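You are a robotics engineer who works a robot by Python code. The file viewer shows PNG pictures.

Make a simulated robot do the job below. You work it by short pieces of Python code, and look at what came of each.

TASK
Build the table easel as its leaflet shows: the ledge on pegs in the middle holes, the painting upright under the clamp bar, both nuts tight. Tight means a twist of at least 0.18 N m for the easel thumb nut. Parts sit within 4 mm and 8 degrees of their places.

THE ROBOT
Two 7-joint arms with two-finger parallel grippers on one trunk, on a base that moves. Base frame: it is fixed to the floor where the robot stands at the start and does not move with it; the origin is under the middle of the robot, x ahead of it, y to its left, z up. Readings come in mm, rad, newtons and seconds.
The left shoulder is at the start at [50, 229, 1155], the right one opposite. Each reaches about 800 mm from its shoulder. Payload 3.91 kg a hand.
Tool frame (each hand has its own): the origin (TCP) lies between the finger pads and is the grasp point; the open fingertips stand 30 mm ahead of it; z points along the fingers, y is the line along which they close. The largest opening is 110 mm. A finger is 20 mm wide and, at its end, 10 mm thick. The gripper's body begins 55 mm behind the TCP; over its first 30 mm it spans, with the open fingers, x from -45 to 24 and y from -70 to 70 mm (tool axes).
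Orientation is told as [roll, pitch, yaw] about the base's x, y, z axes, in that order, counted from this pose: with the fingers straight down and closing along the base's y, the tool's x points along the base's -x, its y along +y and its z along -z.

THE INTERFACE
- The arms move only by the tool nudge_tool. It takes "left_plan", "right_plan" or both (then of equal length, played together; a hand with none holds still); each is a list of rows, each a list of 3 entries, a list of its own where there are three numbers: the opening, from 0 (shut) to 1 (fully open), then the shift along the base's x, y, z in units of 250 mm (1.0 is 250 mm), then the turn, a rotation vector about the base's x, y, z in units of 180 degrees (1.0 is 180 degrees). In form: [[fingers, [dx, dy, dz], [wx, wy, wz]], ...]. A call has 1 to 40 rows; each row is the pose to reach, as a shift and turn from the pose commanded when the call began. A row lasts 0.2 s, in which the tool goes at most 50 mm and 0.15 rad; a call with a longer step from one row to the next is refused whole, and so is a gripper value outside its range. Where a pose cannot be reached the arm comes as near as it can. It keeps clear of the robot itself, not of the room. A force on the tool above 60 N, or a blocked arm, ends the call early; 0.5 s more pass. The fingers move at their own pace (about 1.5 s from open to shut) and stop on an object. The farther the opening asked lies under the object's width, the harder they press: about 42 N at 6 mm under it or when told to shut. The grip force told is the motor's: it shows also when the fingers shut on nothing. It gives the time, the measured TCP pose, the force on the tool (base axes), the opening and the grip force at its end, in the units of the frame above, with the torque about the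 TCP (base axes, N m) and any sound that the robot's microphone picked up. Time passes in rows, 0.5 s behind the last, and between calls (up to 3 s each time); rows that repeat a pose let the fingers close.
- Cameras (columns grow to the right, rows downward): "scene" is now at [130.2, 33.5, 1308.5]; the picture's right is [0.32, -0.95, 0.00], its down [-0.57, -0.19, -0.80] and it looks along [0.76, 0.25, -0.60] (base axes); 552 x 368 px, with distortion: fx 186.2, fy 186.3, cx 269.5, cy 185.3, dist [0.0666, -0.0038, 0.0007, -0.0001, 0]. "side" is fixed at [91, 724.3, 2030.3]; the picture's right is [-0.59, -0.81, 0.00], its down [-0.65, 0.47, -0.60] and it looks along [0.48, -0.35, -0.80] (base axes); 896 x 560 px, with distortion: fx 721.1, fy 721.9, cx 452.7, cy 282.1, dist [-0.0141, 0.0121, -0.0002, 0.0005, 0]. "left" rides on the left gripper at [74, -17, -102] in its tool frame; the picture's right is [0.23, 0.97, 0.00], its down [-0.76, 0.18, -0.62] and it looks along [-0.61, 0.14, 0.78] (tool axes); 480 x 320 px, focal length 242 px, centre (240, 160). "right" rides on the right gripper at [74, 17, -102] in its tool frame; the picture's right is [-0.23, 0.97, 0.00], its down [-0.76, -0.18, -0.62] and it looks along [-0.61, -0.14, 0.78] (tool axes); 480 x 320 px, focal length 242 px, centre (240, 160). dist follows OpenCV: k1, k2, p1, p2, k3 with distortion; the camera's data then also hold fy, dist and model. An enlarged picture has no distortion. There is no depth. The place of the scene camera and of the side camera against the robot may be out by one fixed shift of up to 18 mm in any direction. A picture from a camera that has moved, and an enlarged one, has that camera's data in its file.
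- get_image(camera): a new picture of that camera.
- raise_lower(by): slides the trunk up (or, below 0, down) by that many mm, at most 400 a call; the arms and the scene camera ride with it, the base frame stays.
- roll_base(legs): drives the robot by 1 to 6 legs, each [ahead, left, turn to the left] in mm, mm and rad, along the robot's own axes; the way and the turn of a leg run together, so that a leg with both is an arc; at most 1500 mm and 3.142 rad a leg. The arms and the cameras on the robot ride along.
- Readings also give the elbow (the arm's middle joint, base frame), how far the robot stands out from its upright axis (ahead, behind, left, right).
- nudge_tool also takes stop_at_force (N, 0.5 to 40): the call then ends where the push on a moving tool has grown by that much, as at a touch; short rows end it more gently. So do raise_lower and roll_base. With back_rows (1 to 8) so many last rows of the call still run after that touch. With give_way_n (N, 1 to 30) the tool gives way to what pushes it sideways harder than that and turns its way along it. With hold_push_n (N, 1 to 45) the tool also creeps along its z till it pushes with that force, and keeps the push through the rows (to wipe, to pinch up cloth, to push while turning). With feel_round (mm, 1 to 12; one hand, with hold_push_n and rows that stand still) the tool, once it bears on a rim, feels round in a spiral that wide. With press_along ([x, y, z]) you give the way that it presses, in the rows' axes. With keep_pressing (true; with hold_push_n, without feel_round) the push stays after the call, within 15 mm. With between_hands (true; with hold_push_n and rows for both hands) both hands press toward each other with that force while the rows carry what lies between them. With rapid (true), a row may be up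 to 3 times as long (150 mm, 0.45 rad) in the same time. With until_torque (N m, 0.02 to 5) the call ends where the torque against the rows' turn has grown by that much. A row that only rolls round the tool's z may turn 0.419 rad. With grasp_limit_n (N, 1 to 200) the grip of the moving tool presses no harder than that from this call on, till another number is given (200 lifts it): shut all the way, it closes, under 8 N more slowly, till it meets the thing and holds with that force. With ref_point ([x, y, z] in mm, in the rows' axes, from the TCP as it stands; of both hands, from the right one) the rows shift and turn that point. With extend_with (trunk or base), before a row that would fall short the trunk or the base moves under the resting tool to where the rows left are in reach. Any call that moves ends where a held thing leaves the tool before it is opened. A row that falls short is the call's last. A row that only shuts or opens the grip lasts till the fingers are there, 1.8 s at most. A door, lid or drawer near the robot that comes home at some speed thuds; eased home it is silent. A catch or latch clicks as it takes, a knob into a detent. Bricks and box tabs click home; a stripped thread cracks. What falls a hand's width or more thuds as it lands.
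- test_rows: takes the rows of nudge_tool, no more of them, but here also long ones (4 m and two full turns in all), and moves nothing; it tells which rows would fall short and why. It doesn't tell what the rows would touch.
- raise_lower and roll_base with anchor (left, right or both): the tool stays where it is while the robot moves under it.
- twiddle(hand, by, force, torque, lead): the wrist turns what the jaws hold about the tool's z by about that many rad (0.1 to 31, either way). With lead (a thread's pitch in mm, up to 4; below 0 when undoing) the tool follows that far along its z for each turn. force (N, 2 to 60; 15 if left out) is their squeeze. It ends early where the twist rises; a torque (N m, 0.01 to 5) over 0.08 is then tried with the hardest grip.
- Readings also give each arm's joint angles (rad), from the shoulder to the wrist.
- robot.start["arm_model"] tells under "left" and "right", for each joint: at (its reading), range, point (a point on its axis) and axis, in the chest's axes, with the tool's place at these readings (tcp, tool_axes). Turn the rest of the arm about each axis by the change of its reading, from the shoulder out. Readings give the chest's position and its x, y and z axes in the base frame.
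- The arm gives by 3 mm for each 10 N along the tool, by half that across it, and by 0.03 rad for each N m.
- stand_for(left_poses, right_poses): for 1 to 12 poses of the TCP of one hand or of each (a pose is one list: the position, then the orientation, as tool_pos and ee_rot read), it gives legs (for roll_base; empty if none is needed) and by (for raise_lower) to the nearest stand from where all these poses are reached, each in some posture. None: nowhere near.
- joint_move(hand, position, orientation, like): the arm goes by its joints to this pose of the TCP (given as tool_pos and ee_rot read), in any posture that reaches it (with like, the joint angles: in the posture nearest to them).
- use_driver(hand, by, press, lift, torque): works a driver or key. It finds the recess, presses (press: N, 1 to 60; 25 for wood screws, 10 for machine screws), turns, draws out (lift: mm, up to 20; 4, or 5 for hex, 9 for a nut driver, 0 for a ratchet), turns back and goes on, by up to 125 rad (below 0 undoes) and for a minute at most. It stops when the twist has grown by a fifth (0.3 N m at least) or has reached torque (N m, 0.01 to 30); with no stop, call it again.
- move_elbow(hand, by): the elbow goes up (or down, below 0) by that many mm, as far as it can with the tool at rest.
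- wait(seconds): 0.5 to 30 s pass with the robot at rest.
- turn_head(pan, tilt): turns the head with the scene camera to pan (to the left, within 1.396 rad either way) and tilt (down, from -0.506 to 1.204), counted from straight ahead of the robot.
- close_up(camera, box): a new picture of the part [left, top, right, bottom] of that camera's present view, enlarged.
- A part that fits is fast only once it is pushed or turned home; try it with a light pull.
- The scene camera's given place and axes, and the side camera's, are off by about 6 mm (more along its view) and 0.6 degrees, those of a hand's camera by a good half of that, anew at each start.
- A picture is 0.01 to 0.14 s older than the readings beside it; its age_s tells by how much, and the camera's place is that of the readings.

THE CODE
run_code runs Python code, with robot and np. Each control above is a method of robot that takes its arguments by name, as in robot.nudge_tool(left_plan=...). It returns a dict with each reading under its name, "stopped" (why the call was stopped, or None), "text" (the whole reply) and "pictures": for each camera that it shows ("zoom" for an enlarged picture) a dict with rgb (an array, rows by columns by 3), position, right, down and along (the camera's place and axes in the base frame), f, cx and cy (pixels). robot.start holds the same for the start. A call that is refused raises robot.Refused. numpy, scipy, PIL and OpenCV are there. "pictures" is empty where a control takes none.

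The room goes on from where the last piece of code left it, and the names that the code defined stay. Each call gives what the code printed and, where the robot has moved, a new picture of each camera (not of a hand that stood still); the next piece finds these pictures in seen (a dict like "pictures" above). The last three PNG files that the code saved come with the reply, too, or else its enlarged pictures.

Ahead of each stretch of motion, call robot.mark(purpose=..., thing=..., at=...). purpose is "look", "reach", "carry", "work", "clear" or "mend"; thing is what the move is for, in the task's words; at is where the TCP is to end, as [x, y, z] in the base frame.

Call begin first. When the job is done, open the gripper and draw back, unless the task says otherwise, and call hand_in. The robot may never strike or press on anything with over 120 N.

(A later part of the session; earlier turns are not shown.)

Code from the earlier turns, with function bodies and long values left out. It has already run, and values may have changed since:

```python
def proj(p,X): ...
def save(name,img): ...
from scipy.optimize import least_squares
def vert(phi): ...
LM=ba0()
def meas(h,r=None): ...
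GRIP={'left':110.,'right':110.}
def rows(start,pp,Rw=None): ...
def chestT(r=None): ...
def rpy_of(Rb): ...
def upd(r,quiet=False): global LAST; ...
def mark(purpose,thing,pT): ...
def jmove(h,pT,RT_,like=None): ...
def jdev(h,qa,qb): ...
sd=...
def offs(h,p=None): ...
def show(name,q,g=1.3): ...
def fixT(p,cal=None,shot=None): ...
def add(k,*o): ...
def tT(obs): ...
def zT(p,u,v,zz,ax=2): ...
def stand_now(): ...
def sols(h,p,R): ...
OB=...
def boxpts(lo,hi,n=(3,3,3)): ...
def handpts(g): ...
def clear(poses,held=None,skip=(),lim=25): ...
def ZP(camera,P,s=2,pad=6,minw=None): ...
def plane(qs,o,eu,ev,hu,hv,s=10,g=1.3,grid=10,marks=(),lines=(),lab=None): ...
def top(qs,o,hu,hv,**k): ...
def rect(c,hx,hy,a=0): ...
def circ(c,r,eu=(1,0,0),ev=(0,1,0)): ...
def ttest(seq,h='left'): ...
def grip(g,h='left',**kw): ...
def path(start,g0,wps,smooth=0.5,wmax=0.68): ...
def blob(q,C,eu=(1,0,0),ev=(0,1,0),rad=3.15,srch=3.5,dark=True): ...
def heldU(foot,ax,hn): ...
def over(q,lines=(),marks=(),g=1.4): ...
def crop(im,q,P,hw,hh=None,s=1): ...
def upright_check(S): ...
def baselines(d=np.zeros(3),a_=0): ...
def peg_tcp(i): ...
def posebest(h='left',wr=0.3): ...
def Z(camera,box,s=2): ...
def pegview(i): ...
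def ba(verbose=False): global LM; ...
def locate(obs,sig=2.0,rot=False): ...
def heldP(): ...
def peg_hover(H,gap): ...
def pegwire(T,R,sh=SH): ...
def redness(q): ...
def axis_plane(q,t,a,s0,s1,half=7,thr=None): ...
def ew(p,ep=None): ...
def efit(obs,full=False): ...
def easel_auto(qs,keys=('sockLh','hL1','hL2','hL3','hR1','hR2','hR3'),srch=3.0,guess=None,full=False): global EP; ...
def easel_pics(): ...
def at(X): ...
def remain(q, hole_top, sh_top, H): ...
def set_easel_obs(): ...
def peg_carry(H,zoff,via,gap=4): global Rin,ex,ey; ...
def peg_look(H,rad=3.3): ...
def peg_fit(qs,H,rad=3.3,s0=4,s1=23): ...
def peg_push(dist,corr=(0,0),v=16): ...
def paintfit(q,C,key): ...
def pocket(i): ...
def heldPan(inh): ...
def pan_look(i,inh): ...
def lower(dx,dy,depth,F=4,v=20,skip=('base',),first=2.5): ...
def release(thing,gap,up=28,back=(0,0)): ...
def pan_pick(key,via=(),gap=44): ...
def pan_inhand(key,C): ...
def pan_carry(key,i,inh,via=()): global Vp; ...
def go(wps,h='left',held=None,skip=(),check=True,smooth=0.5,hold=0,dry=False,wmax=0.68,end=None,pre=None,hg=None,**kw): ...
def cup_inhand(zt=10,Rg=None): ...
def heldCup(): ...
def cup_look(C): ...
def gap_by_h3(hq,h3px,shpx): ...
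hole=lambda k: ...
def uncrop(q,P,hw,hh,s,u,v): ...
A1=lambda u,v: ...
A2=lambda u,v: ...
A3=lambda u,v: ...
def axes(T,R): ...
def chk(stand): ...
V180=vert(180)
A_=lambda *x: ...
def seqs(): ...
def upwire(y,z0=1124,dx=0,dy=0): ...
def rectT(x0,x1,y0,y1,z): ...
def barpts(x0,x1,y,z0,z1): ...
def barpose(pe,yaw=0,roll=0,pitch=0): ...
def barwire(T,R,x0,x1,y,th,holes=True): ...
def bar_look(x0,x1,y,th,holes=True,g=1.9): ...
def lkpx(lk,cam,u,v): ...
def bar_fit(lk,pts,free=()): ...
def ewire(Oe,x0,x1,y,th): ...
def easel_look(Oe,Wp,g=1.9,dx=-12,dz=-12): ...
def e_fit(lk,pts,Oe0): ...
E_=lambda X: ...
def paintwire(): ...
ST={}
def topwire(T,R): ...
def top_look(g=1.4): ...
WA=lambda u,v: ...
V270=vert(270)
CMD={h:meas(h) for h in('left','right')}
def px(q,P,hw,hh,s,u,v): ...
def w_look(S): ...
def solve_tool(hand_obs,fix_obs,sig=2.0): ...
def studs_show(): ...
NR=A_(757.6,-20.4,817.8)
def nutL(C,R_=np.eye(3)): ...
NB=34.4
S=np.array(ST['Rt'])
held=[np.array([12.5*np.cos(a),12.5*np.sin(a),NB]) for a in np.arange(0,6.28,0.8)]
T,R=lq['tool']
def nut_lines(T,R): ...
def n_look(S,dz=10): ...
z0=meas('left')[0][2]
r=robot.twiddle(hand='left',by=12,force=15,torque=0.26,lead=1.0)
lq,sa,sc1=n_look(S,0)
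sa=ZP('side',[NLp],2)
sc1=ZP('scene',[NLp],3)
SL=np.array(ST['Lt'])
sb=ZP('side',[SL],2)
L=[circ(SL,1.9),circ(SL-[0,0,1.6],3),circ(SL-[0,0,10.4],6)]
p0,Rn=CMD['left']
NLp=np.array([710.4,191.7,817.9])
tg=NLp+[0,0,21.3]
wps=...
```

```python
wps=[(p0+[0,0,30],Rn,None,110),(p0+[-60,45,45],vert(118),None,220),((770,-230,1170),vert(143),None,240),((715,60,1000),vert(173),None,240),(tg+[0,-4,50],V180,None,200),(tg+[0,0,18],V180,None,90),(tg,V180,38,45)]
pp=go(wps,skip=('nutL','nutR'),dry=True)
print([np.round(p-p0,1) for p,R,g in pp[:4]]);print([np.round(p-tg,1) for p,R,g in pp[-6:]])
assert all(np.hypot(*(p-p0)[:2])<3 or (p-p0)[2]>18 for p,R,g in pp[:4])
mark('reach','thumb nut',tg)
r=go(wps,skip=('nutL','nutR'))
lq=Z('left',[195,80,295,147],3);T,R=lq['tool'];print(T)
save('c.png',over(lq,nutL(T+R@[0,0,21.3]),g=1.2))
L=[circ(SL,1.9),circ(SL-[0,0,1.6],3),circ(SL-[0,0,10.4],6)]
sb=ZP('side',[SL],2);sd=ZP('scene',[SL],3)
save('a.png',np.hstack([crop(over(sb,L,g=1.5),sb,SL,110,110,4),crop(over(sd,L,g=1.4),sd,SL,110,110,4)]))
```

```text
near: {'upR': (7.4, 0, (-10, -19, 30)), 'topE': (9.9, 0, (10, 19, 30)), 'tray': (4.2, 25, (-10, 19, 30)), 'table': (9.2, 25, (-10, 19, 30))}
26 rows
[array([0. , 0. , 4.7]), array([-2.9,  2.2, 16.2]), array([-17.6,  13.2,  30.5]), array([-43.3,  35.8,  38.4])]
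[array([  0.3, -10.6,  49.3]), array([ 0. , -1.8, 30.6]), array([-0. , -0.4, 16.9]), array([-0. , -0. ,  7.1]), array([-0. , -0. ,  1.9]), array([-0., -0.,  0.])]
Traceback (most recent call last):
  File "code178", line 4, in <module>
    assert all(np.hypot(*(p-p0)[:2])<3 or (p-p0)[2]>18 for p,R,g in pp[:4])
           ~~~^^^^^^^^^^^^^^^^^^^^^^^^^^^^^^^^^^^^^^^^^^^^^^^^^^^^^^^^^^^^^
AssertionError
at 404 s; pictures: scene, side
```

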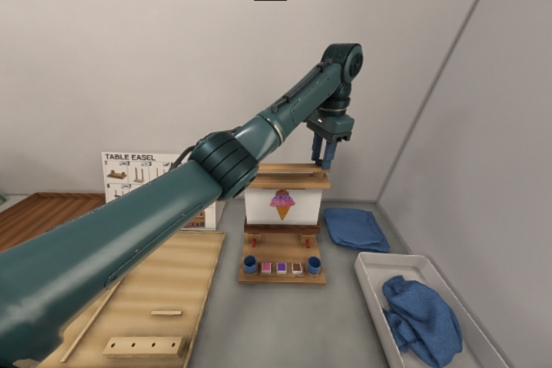

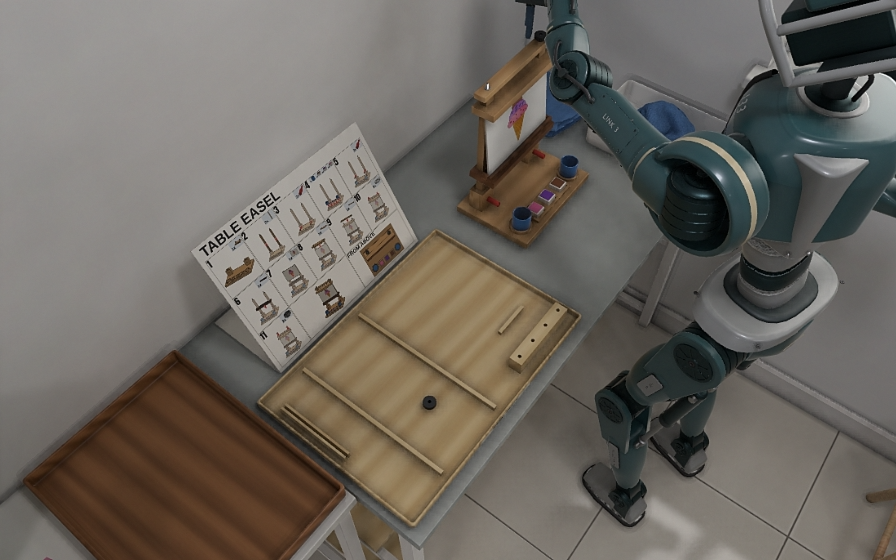

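```python
wps[0]=(p0+[0,0,32],Rn,None,85)
pp=go(wps,skip=('nutL','nutR'),dry=True)
print([np.round(p-p0,1) for p,R,g in pp[:4]])
assert all(np.hypot(*(p-p0)[:2])<3 or (p-p0)[2]>15 for p,R,g in pp[:4])
mark('reach','thumb nut',tg)
r=go(wps,skip=('nutL','nutR'))
lq=Z('left',[195,80,295,147],3);T,R=lq['tool'];print(T)
save('c.png',over(lq,nutL(T+R@[0,0,21.3]),g=1.2))
L=[circ(SL,1.9),circ(SL-[0,0,1.6],3),circ(SL-[0,0,10.4],6)]
sb=ZP('side',[SL],2);sd=ZP('scene',[SL],3)
save('a.png',np.hstack([crop(over(sb,L,g=1.5),sb,SL,110,110,4),crop(over(sd,L,g=1.4),sd,SL,110,110,4)]))
```

```text
near: {'upR': (7.4, 0, (-10, -19, 30)), 'topE': (8.9, 0, (10, 19, 30)), 'tray': (4.2, 25, (-10, 19, 30)), 'table': (9.2, 25, (-10, 19, 30))}
26 rows
[array([0. , 0. , 3.7]), array([-0.2,  0.2, 13.7]), array([-9. ,  6.8, 27. ]), array([-30.3,  23.5,  37.3])]
near: {'upR': (7.4, 0, (-10, -19, 30)), 'topE': (8.9, 0, (10, 19, 30)), 'tray': (4.2, 25, (-10, 19, 30)), 'table': (9.2, 25, (-10, 19, 30))}
26 rows
t 409.6 stopped: None | L [708.43 189.29 839.5 ] dcmd [-1.97 -2.41  0.3 ] drot [0.57 0.11 0.  ] gap 38.4 gripF 0.1
   F [ 0.35 -0.94 -0.5 ] M [-0.01 -0.01  0.01] q [ 1.16  1.71 -2.06  1.55  1.68 -0.68  0.06] elbow [ 519.  179. 1263.] chest z 1261.6
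   > left joints allow a turn about the tool's z of: [2.967, -2.967]
   > stops so far: 1
[709.81 190.98 839.29]
at 410 s; pictures: scene, left, side, c.png, a.png
```

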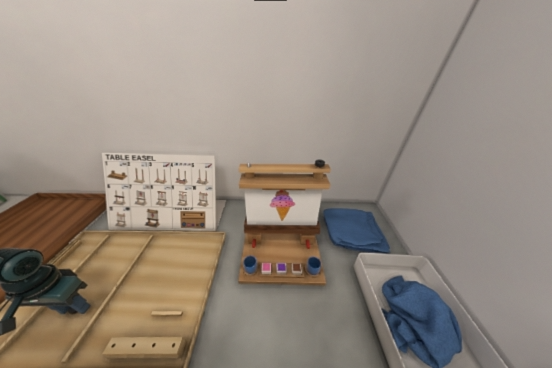

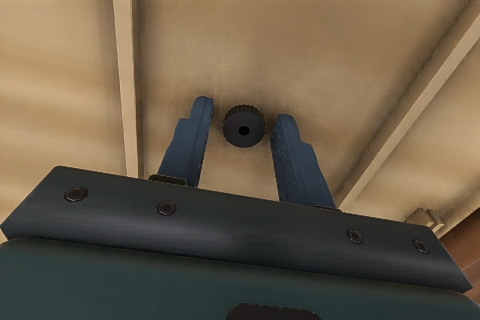

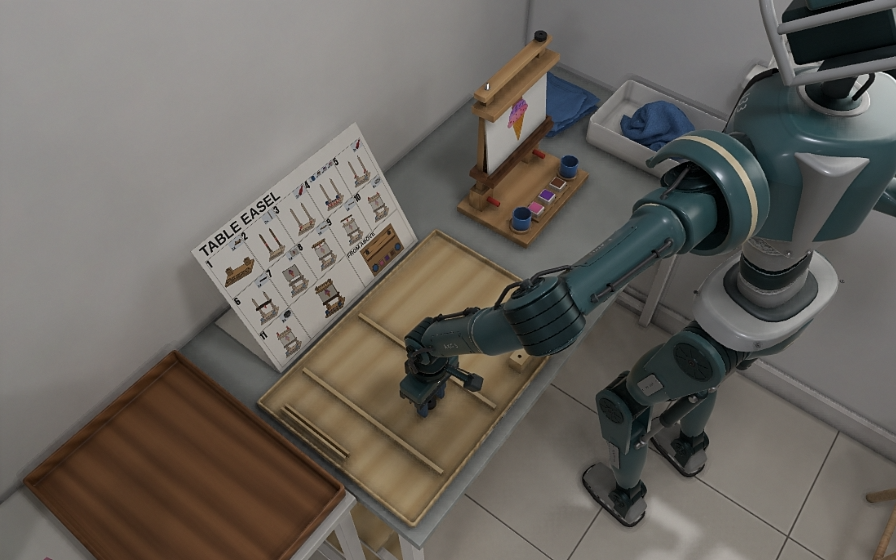

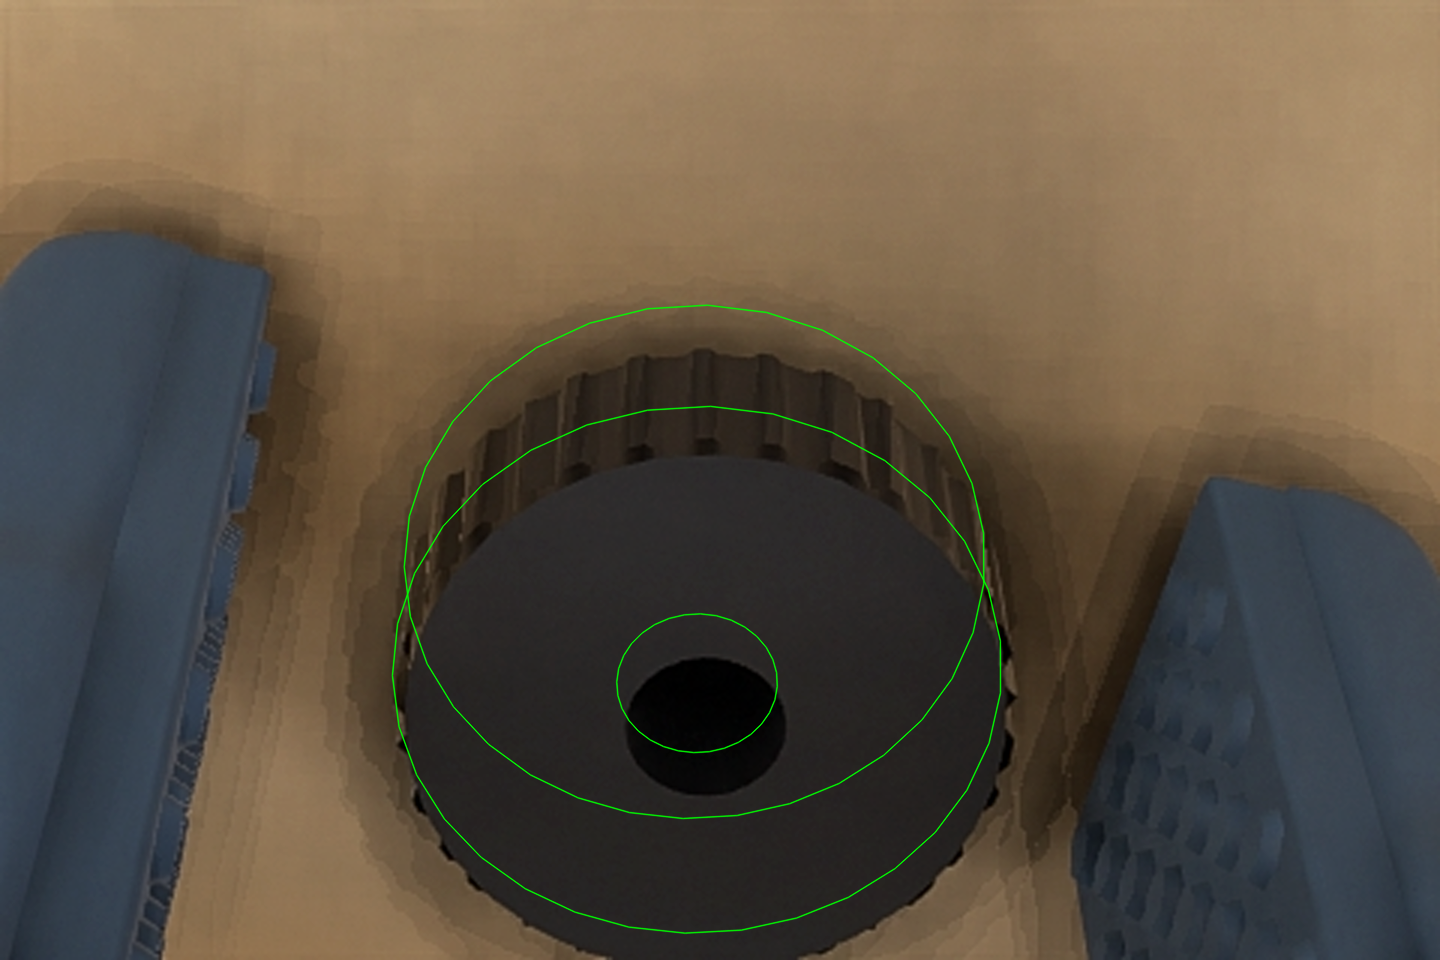

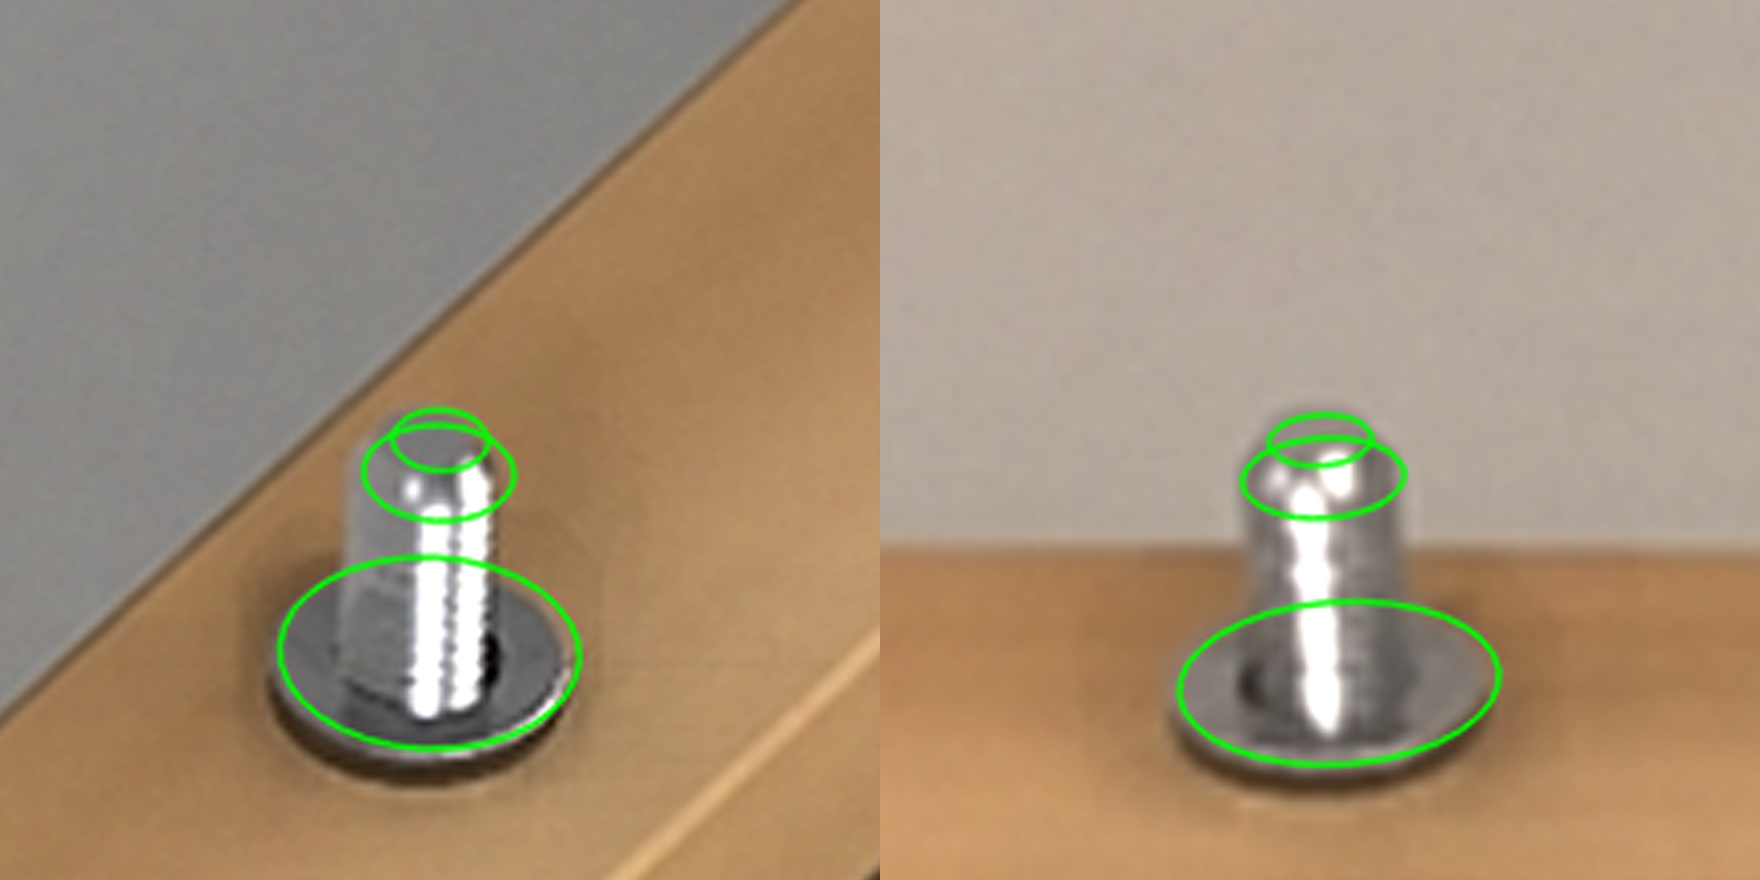

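```python
T,R=lq['tool'];f=fixT(lq)
s=least_squares(lambda x: proj(f,T+R@[x[0],x[1],21.5])[0]-[706,727],[0,0]);print('nut in tool',s.x)
off=R@[s.x[0],s.x[1],0];print('offset T',off)
Ttrue=NLp+[0,0,21.5]-off;print('true tool',Ttrue,'cmd',CMD['left'][0])
SL=np.array([930.44,-269.38,1152.6])
# bookkeeping: the commanded pose was about this far from my note of it
p0=CMD['left'][0]+0.8*(Ttrue-CMD['left'][0])*[1,1,0];CMD['left']=(p0,V180)
t_=p0+off*[0.9,0.9,0]
mark('reach','thumb nut',t_)
r=robot.nudge_tool(left_plan=rows(CMD['left'],[(t_,V180,34.),(t_,V180,30.),(t_,V180,0.)]),grasp_limit_n=25)
CMD['left']=(t_,V180);GRIP['left']=0.;upd(r)
lq=Z('left',[195,80,295,147],3);T,R=lq['tool'];print(T)
save('c.png',over(lq,nutL(T+R@[0,0,21.3]),g=1.2))
```

```text
nut in tool [-2.05  0.9 ]
offset T [2.05 0.9  0.  ]
true tool [708.35 190.8  839.4 ] cmd [710.4 191.7 839.2]
t 410.6 stopped: None | L [707.93 191.11 840.1 ] dcmd [-2.67 -0.68  0.9 ] drot [0.46 0.11 0.  ] gap 23.8 gripF 22.3
   F [-0.97  0.6   0.3 ] M [ 0.02 -0.01 -0.02] q [ 1.16  1.7  -2.06  1.54  1.68 -0.68  0.05] elbow [ 520.  178. 1260.] chest z 1261.6
   > left joints allow a turn about the tool's z of: [2.967, -2.967]
   > stops so far: 1
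[709.8  191.59 839.47]
at 411 s; pictures: scene, left, side, c.png
```

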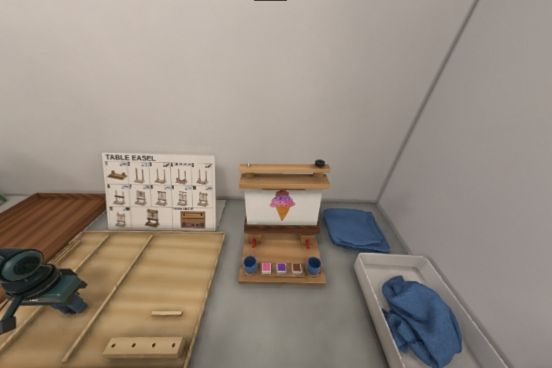

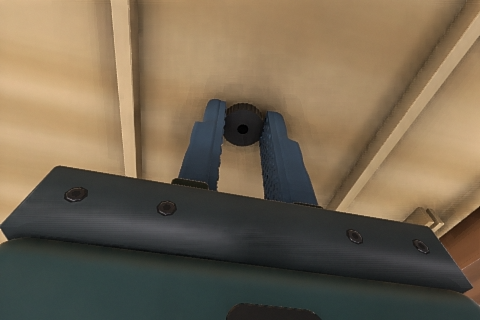

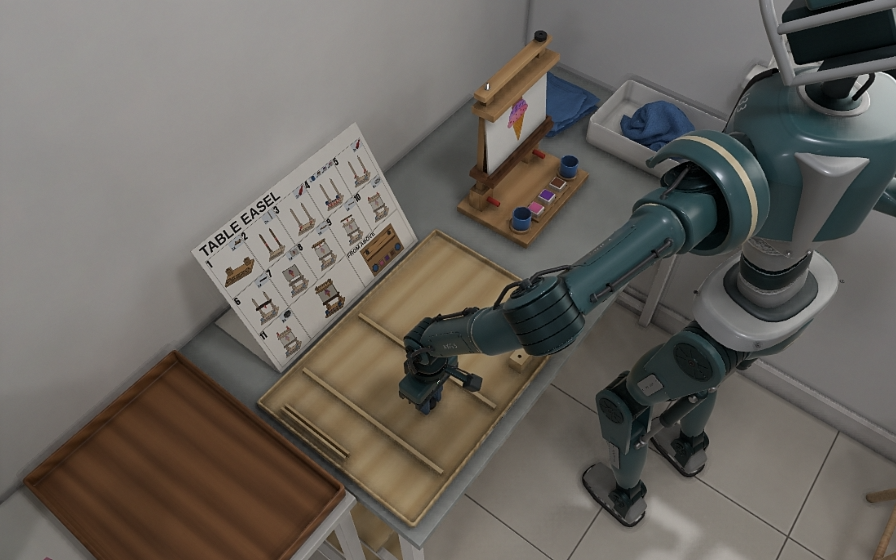

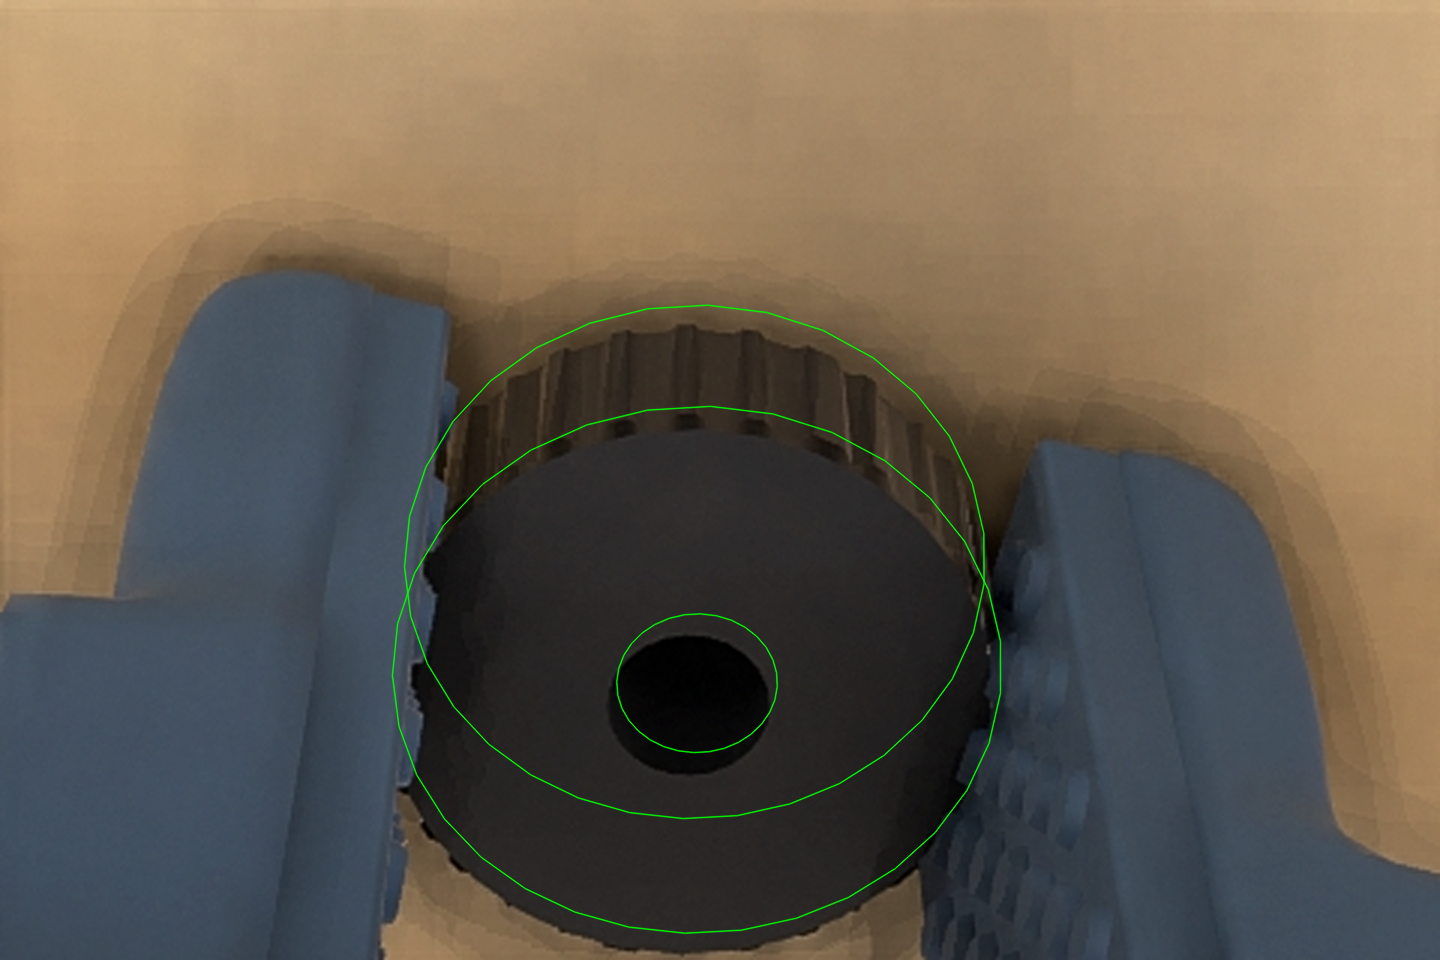

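```python
T,R=lq['tool'];f=fixT(lq)
s=least_squares(lambda x: proj(f,T+R@[x[0],x[1],21.6])[0]-[689,705],[0,0]);NI=np.r_[s.x,0];print('nut in tool',NI)
S=SL.copy();hov=S+[0,0,NB+6.0]-V270@NI
p0=CMD['left'][0]-[0.6,0.2,0];CMD['left']=(p0,V180)
wps=[(p0+[0,0,35],V180,None,120),((715,90,960),vert(200),None,240),((770,-90,1120),vert(235),None,240),((835,-205,1190),vert(260),None,220),(hov+[-45,25,15],V270,None,170),(hov+[-5,3,9],V270,None,90),(hov,V270,None,35)]
pp=go(wps,held=np.array(held),skip=('nutL','nutR'),dry=True,hg=25)
print([np.round(p-p0,1) for p,R,g in pp[:4]]);print([np.round(p-hov,1) for p,R,g in pp[-7:]])
seq=[(p,R) for p,R,g in pp[::2]]+[(hov,V270),(hov-[0,0,12],V270)]+[(hov-[0,0,12],vert(270-a)) for a in range(30,301,30)]
print(ttest(seq))
```

```text
nut in tool [-1.24 -0.02  0.  ]
near: {'table': (9.9, 0, 'held'), 'tray': (4.9, 0, 'held'), 'upL': (6.6, 21, 'held')}
22 rows
[array([0. , 0. , 5.1]), array([ 0.1, -2.2, 19.3]), array([  0.8, -16.5,  43.7]), array([  2.2, -44. ,  72.1])]
[array([-58.9,  36.7,   9.1]), array([-39. ,  22.6,  12.4]), array([-22.7,  12.7,  11.6]), array([-10.6,   6. ,   8.5]), array([-3.1,  1.8,  4.5]), array([-0.7,  0.4,  1.3]), array([0., 0., 0.])]
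left hand would fall short: row 23 (row 23: joint 3, 7 at its end (1 is at the shoulder); short by 2.0 mm and 0.297 rad; another posture of the arm reaches the last pose; with extend_with the robot looks for a place from which the rows are in reach)
at 411 s; pictures: scene, side
```

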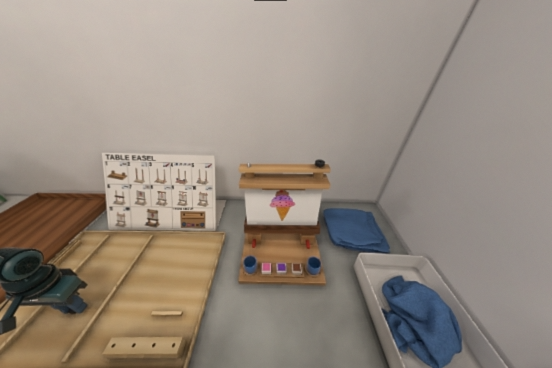

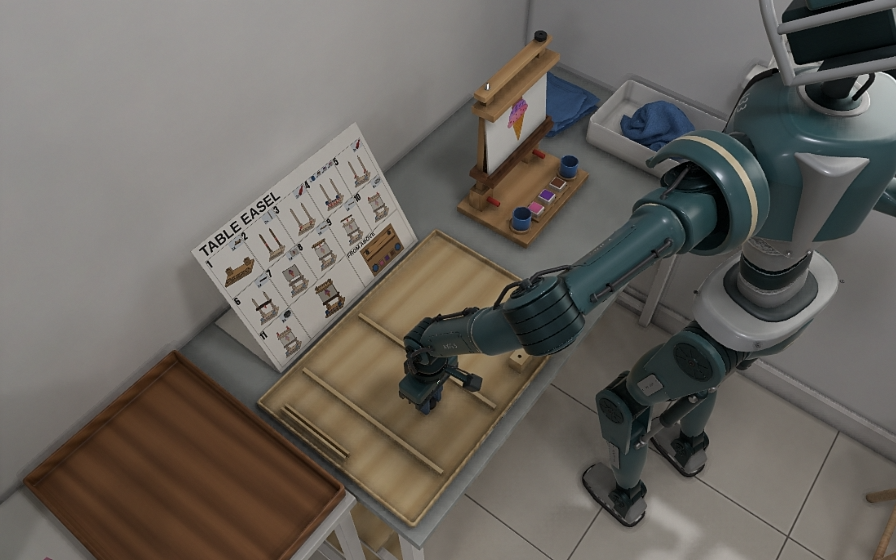

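```python
mark('carry','thumb nut',hov)
r=go(wps,held=np.array(held),skip=('nutL','nutR'),hg=25)
def nut_lines(T,R):
    c=lambda z,r: np.array([T+R@(NI+[r*np.cos(a),r*np.sin(a),z]) for a in np.linspace(0,2*np.pi,49)])
    return [c(21.6,12.5),c(21.6,3.3),c(30.6,12.5)]
def n_look(S,dz=10,s=3,hw=150):
    lq=Z('left',[190,70,300,143],3);T,R=lq['tool']
    W=S-[0,0,10.4]
    save('c.png',over(lq,nut_lines(T,R)[:2]+[circ(W,6)],g=1.2))
    sa=ZP('side',[S],2);sc_=ZP('scene',[S],3)
    L2=nut_lines(T,R)+[circ(S,1.9),circ(S-[0,0,1.6],3),circ(W,6)]
    Pc=S+[0,0,dz]
    save('a.png',np.hstack([crop(over(sa,L2,g=1.7),sa,Pc,hw,hw,s),crop(over(sc_,L2,g=1.5),sc_,Pc,hw,hw,s)]))
    save('b.png',np.hstack([crop(over(sa,[],g=1.7),sa,Pc,hw,hw,s),crop(over(sc_,[],g=1.5),sc_,Pc,hw,hw,s)]))
    print('tool',T,'nut bottom - tip',T+R@(NI+[0,0,NB])-S)
    return lq,sa,sc_
lq,sa,sc1=n_look(S,9)
```

```text
near: {'table': (9.9, 0, 'held'), 'tray': (4.9, 0, 'held'), 'upL': (6.6, 21, 'held')}
22 rows
t 415.3 stopped: None | L [ 930.07 -270.18 1193.4 ] dcmd [-0.35  0.44  0.4 ] drot [-0.4   0.4  -0.22] gap 23.7 gripF 22.9
   F [-0.82  0.04 -0.7 ] M [-0.01 -0.02  0.  ] q [ 1.76  0.62 -1.48  1.29  1.68 -1.81  2.54] elbow [ 754.  -40. 1311.] chest z 1258.8
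   > left joints allow a turn about the tool's z of: [5.411, -0.349]
   > stops so far: 1
tool [ 930.31 -270.49 1193.12] nut bottom - tip [-0.25 -0.01  6.12]
at 415 s; pictures: scene, left, side, c.png, a.png, b.png
```

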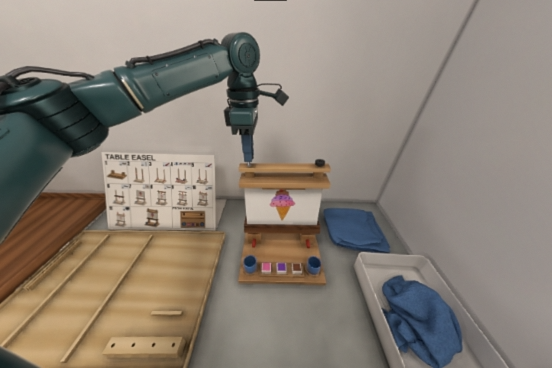

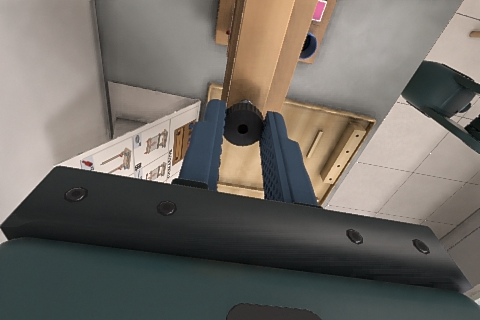

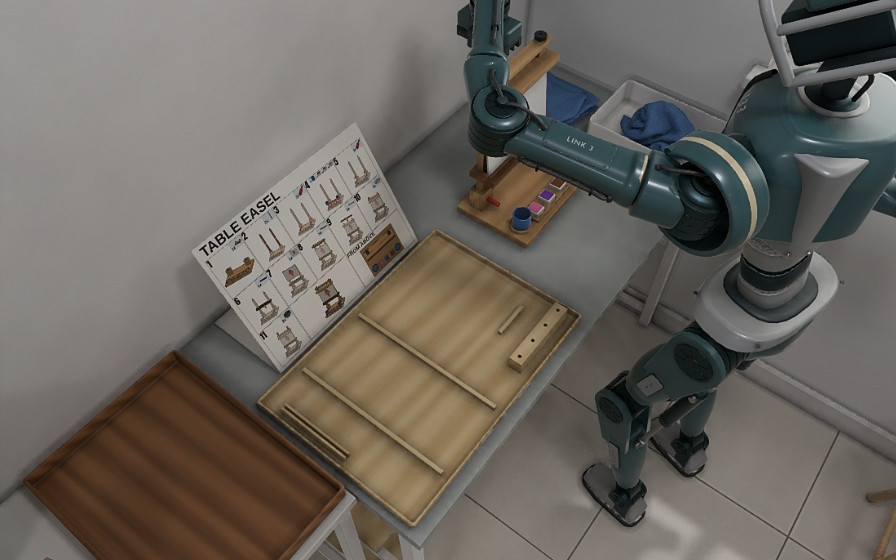

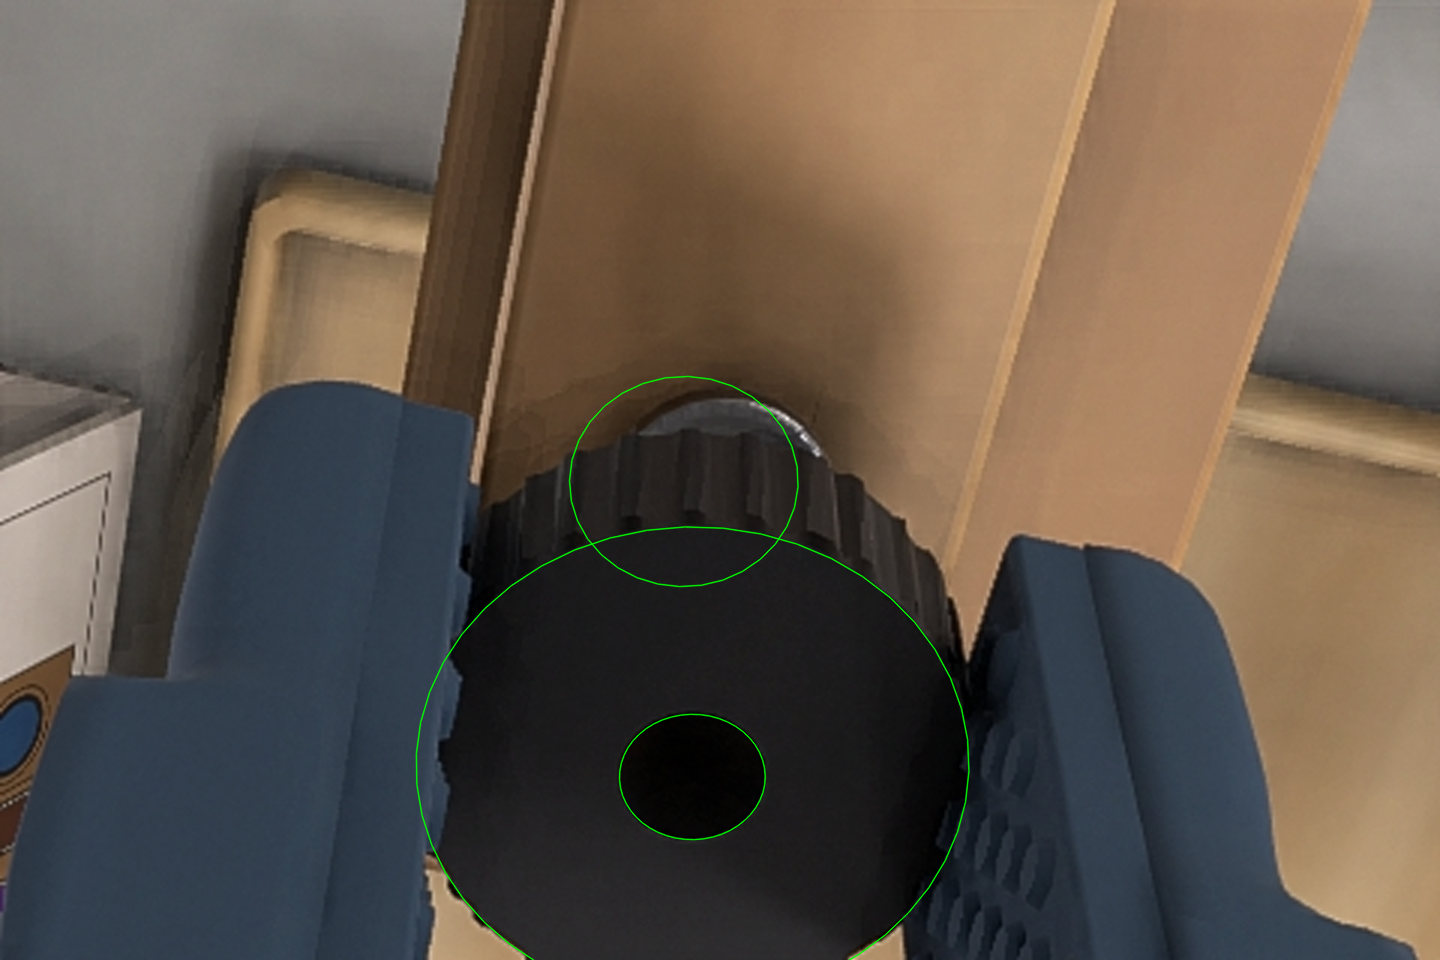

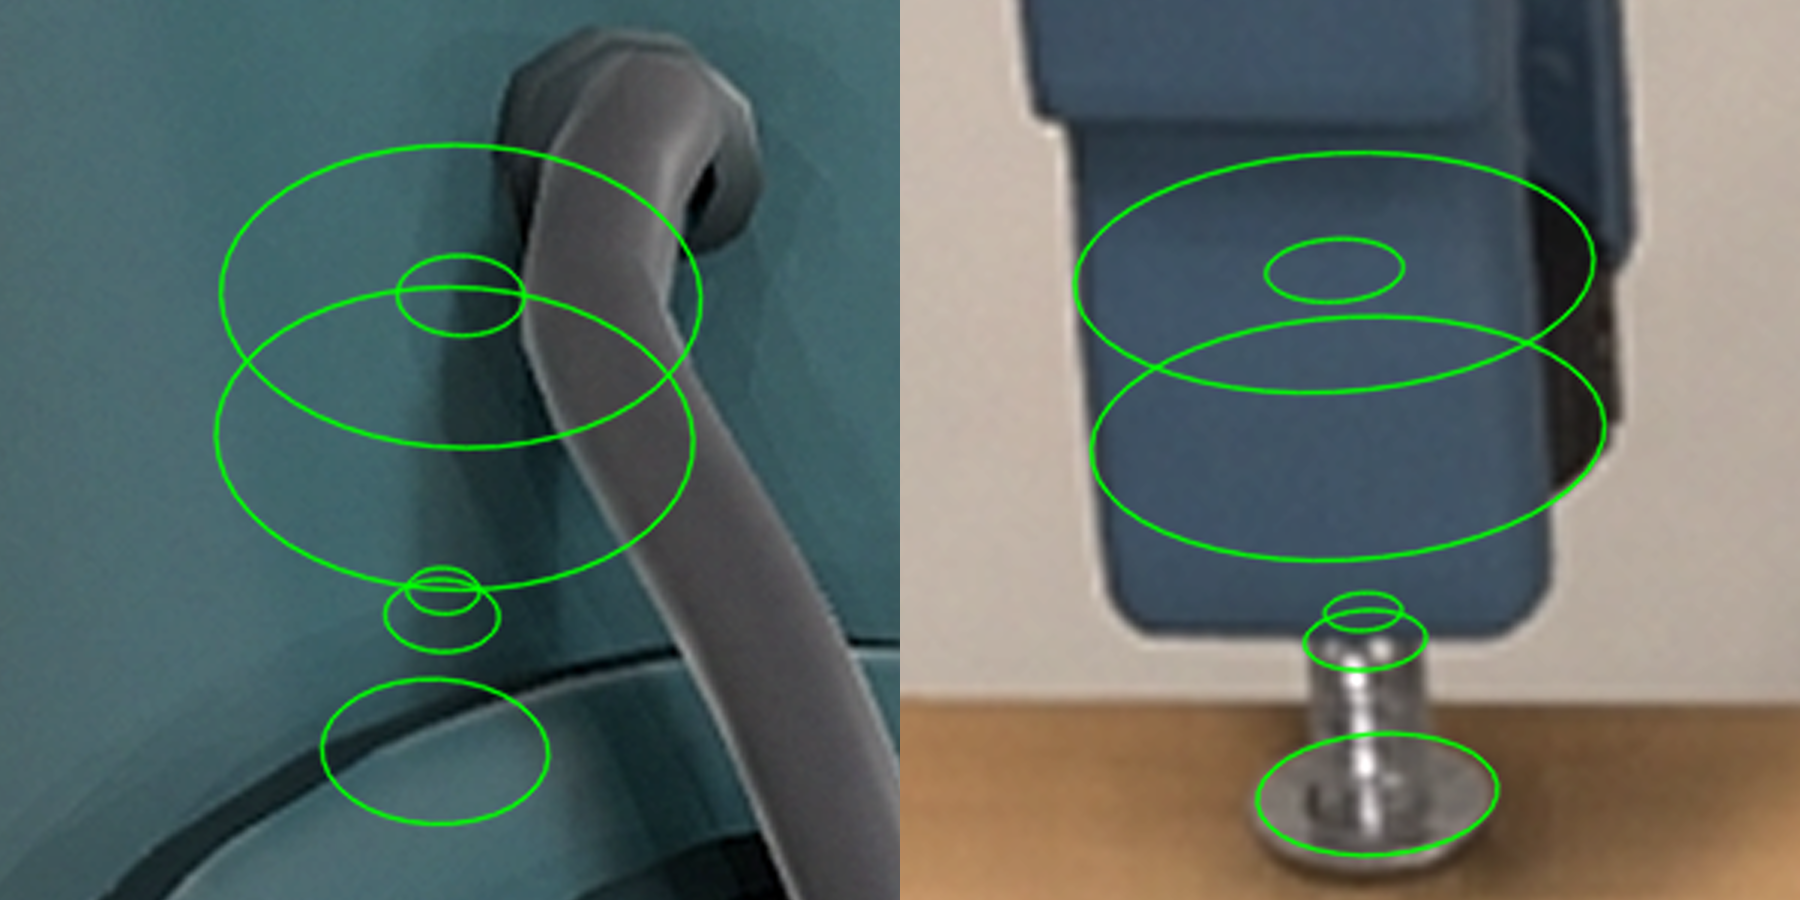

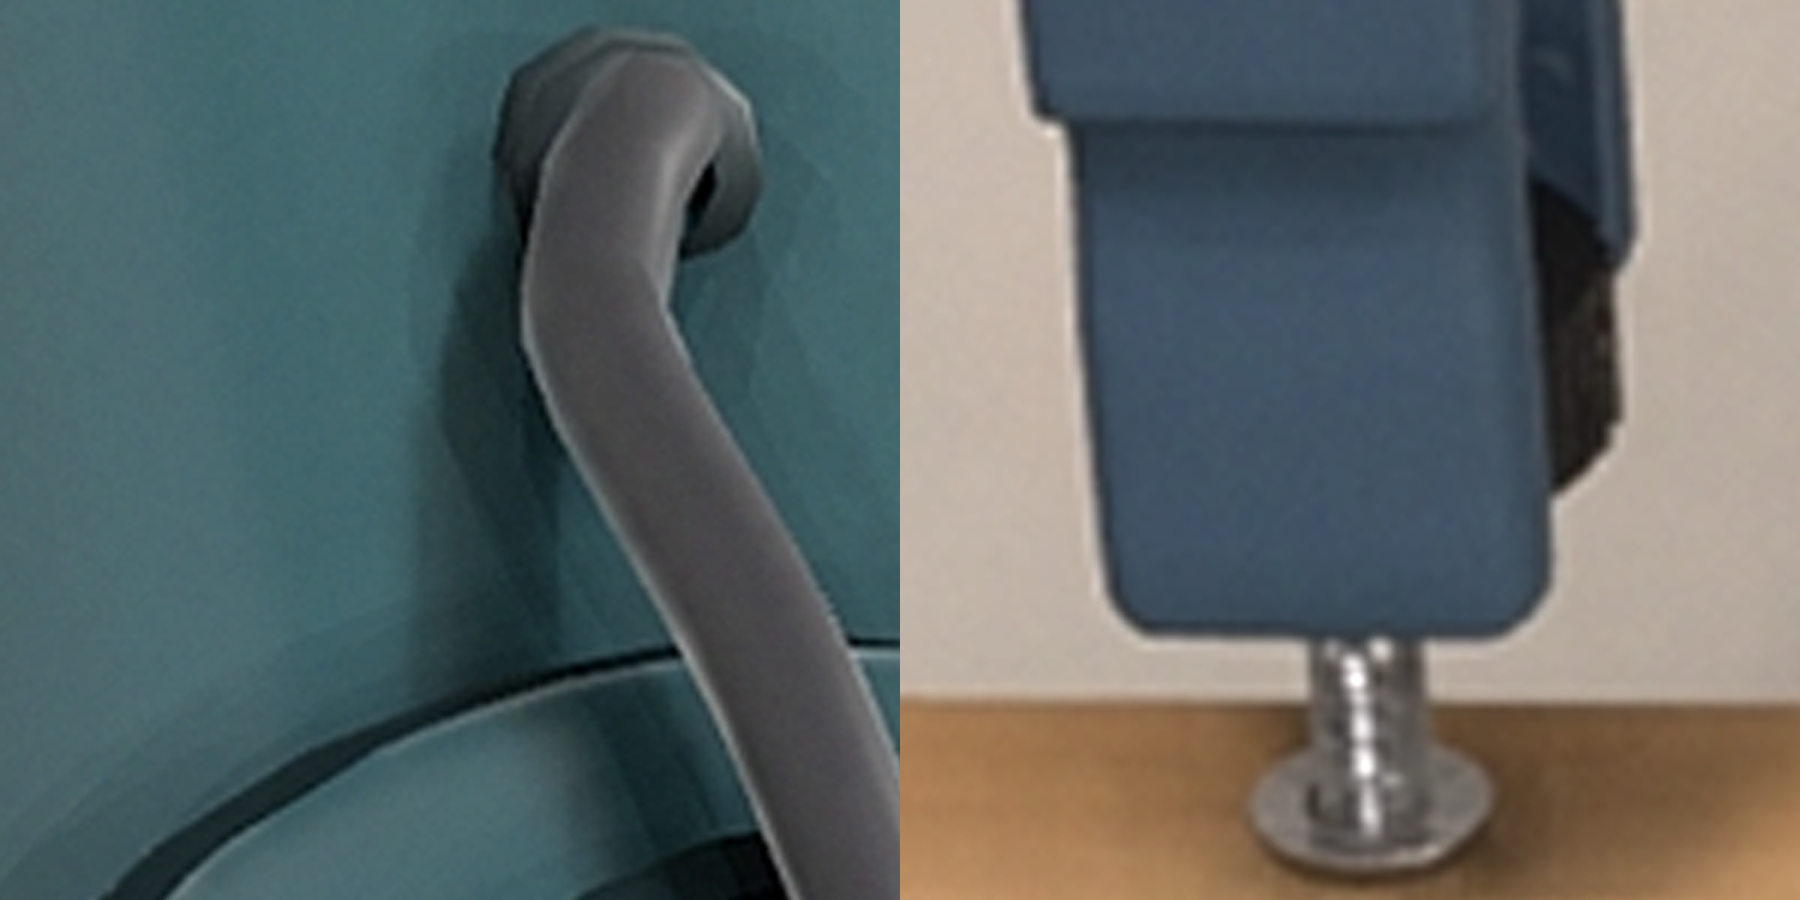

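```python
p0,Rn=CMD['left'];c_=np.array([-0.8,0.15,0])
mark('carry','thumb nut',p0+c_-[0,0,12.4])
r=go([(p0+c_-[0,0,4],Rn,None,14),(p0+c_-[0,0,16],Rn,None,9)],smooth=0.2,check=False,skip=tuple(OB),stop_at_force=3)
lq,sa,sc1=n_look(S,2)
```

```text
10 rows
t 417.8 stopped: stopped in row 10 (left hand): the force on the tool changed by as much as was asked; the commanded pose now lies on the row's line, as far along as the tool got | L [ 929.97 -271.19 1180.6 ] dcmd [ 0.35 -0.73  0.08] drot [-0.4   0.4  -0.22] gap 23.7 gripF 22.9
   F [-0.29  0.09  0.6 ] M [ 0.04 -0.02 -0.01] q [ 1.74  0.63 -1.48  1.31  1.67 -1.78  2.55] elbow [ 750.  -35. 1307.] chest z 1258.8
   > left joints allow a turn about the tool's z of: [5.411, -0.349]
   > stops so far: 1
   > stopped in row 10 (left hand): the force on the tool changed by as much as was asked; the commanded pose now lies on the row's line, as far along as the tool got
tool [ 929.73 -270.69 1180.54] nut bottom - tip [-0.84 -0.21 -6.46]
at 418 s; pictures: scene, left, side, c.png, a.png, b.png
```

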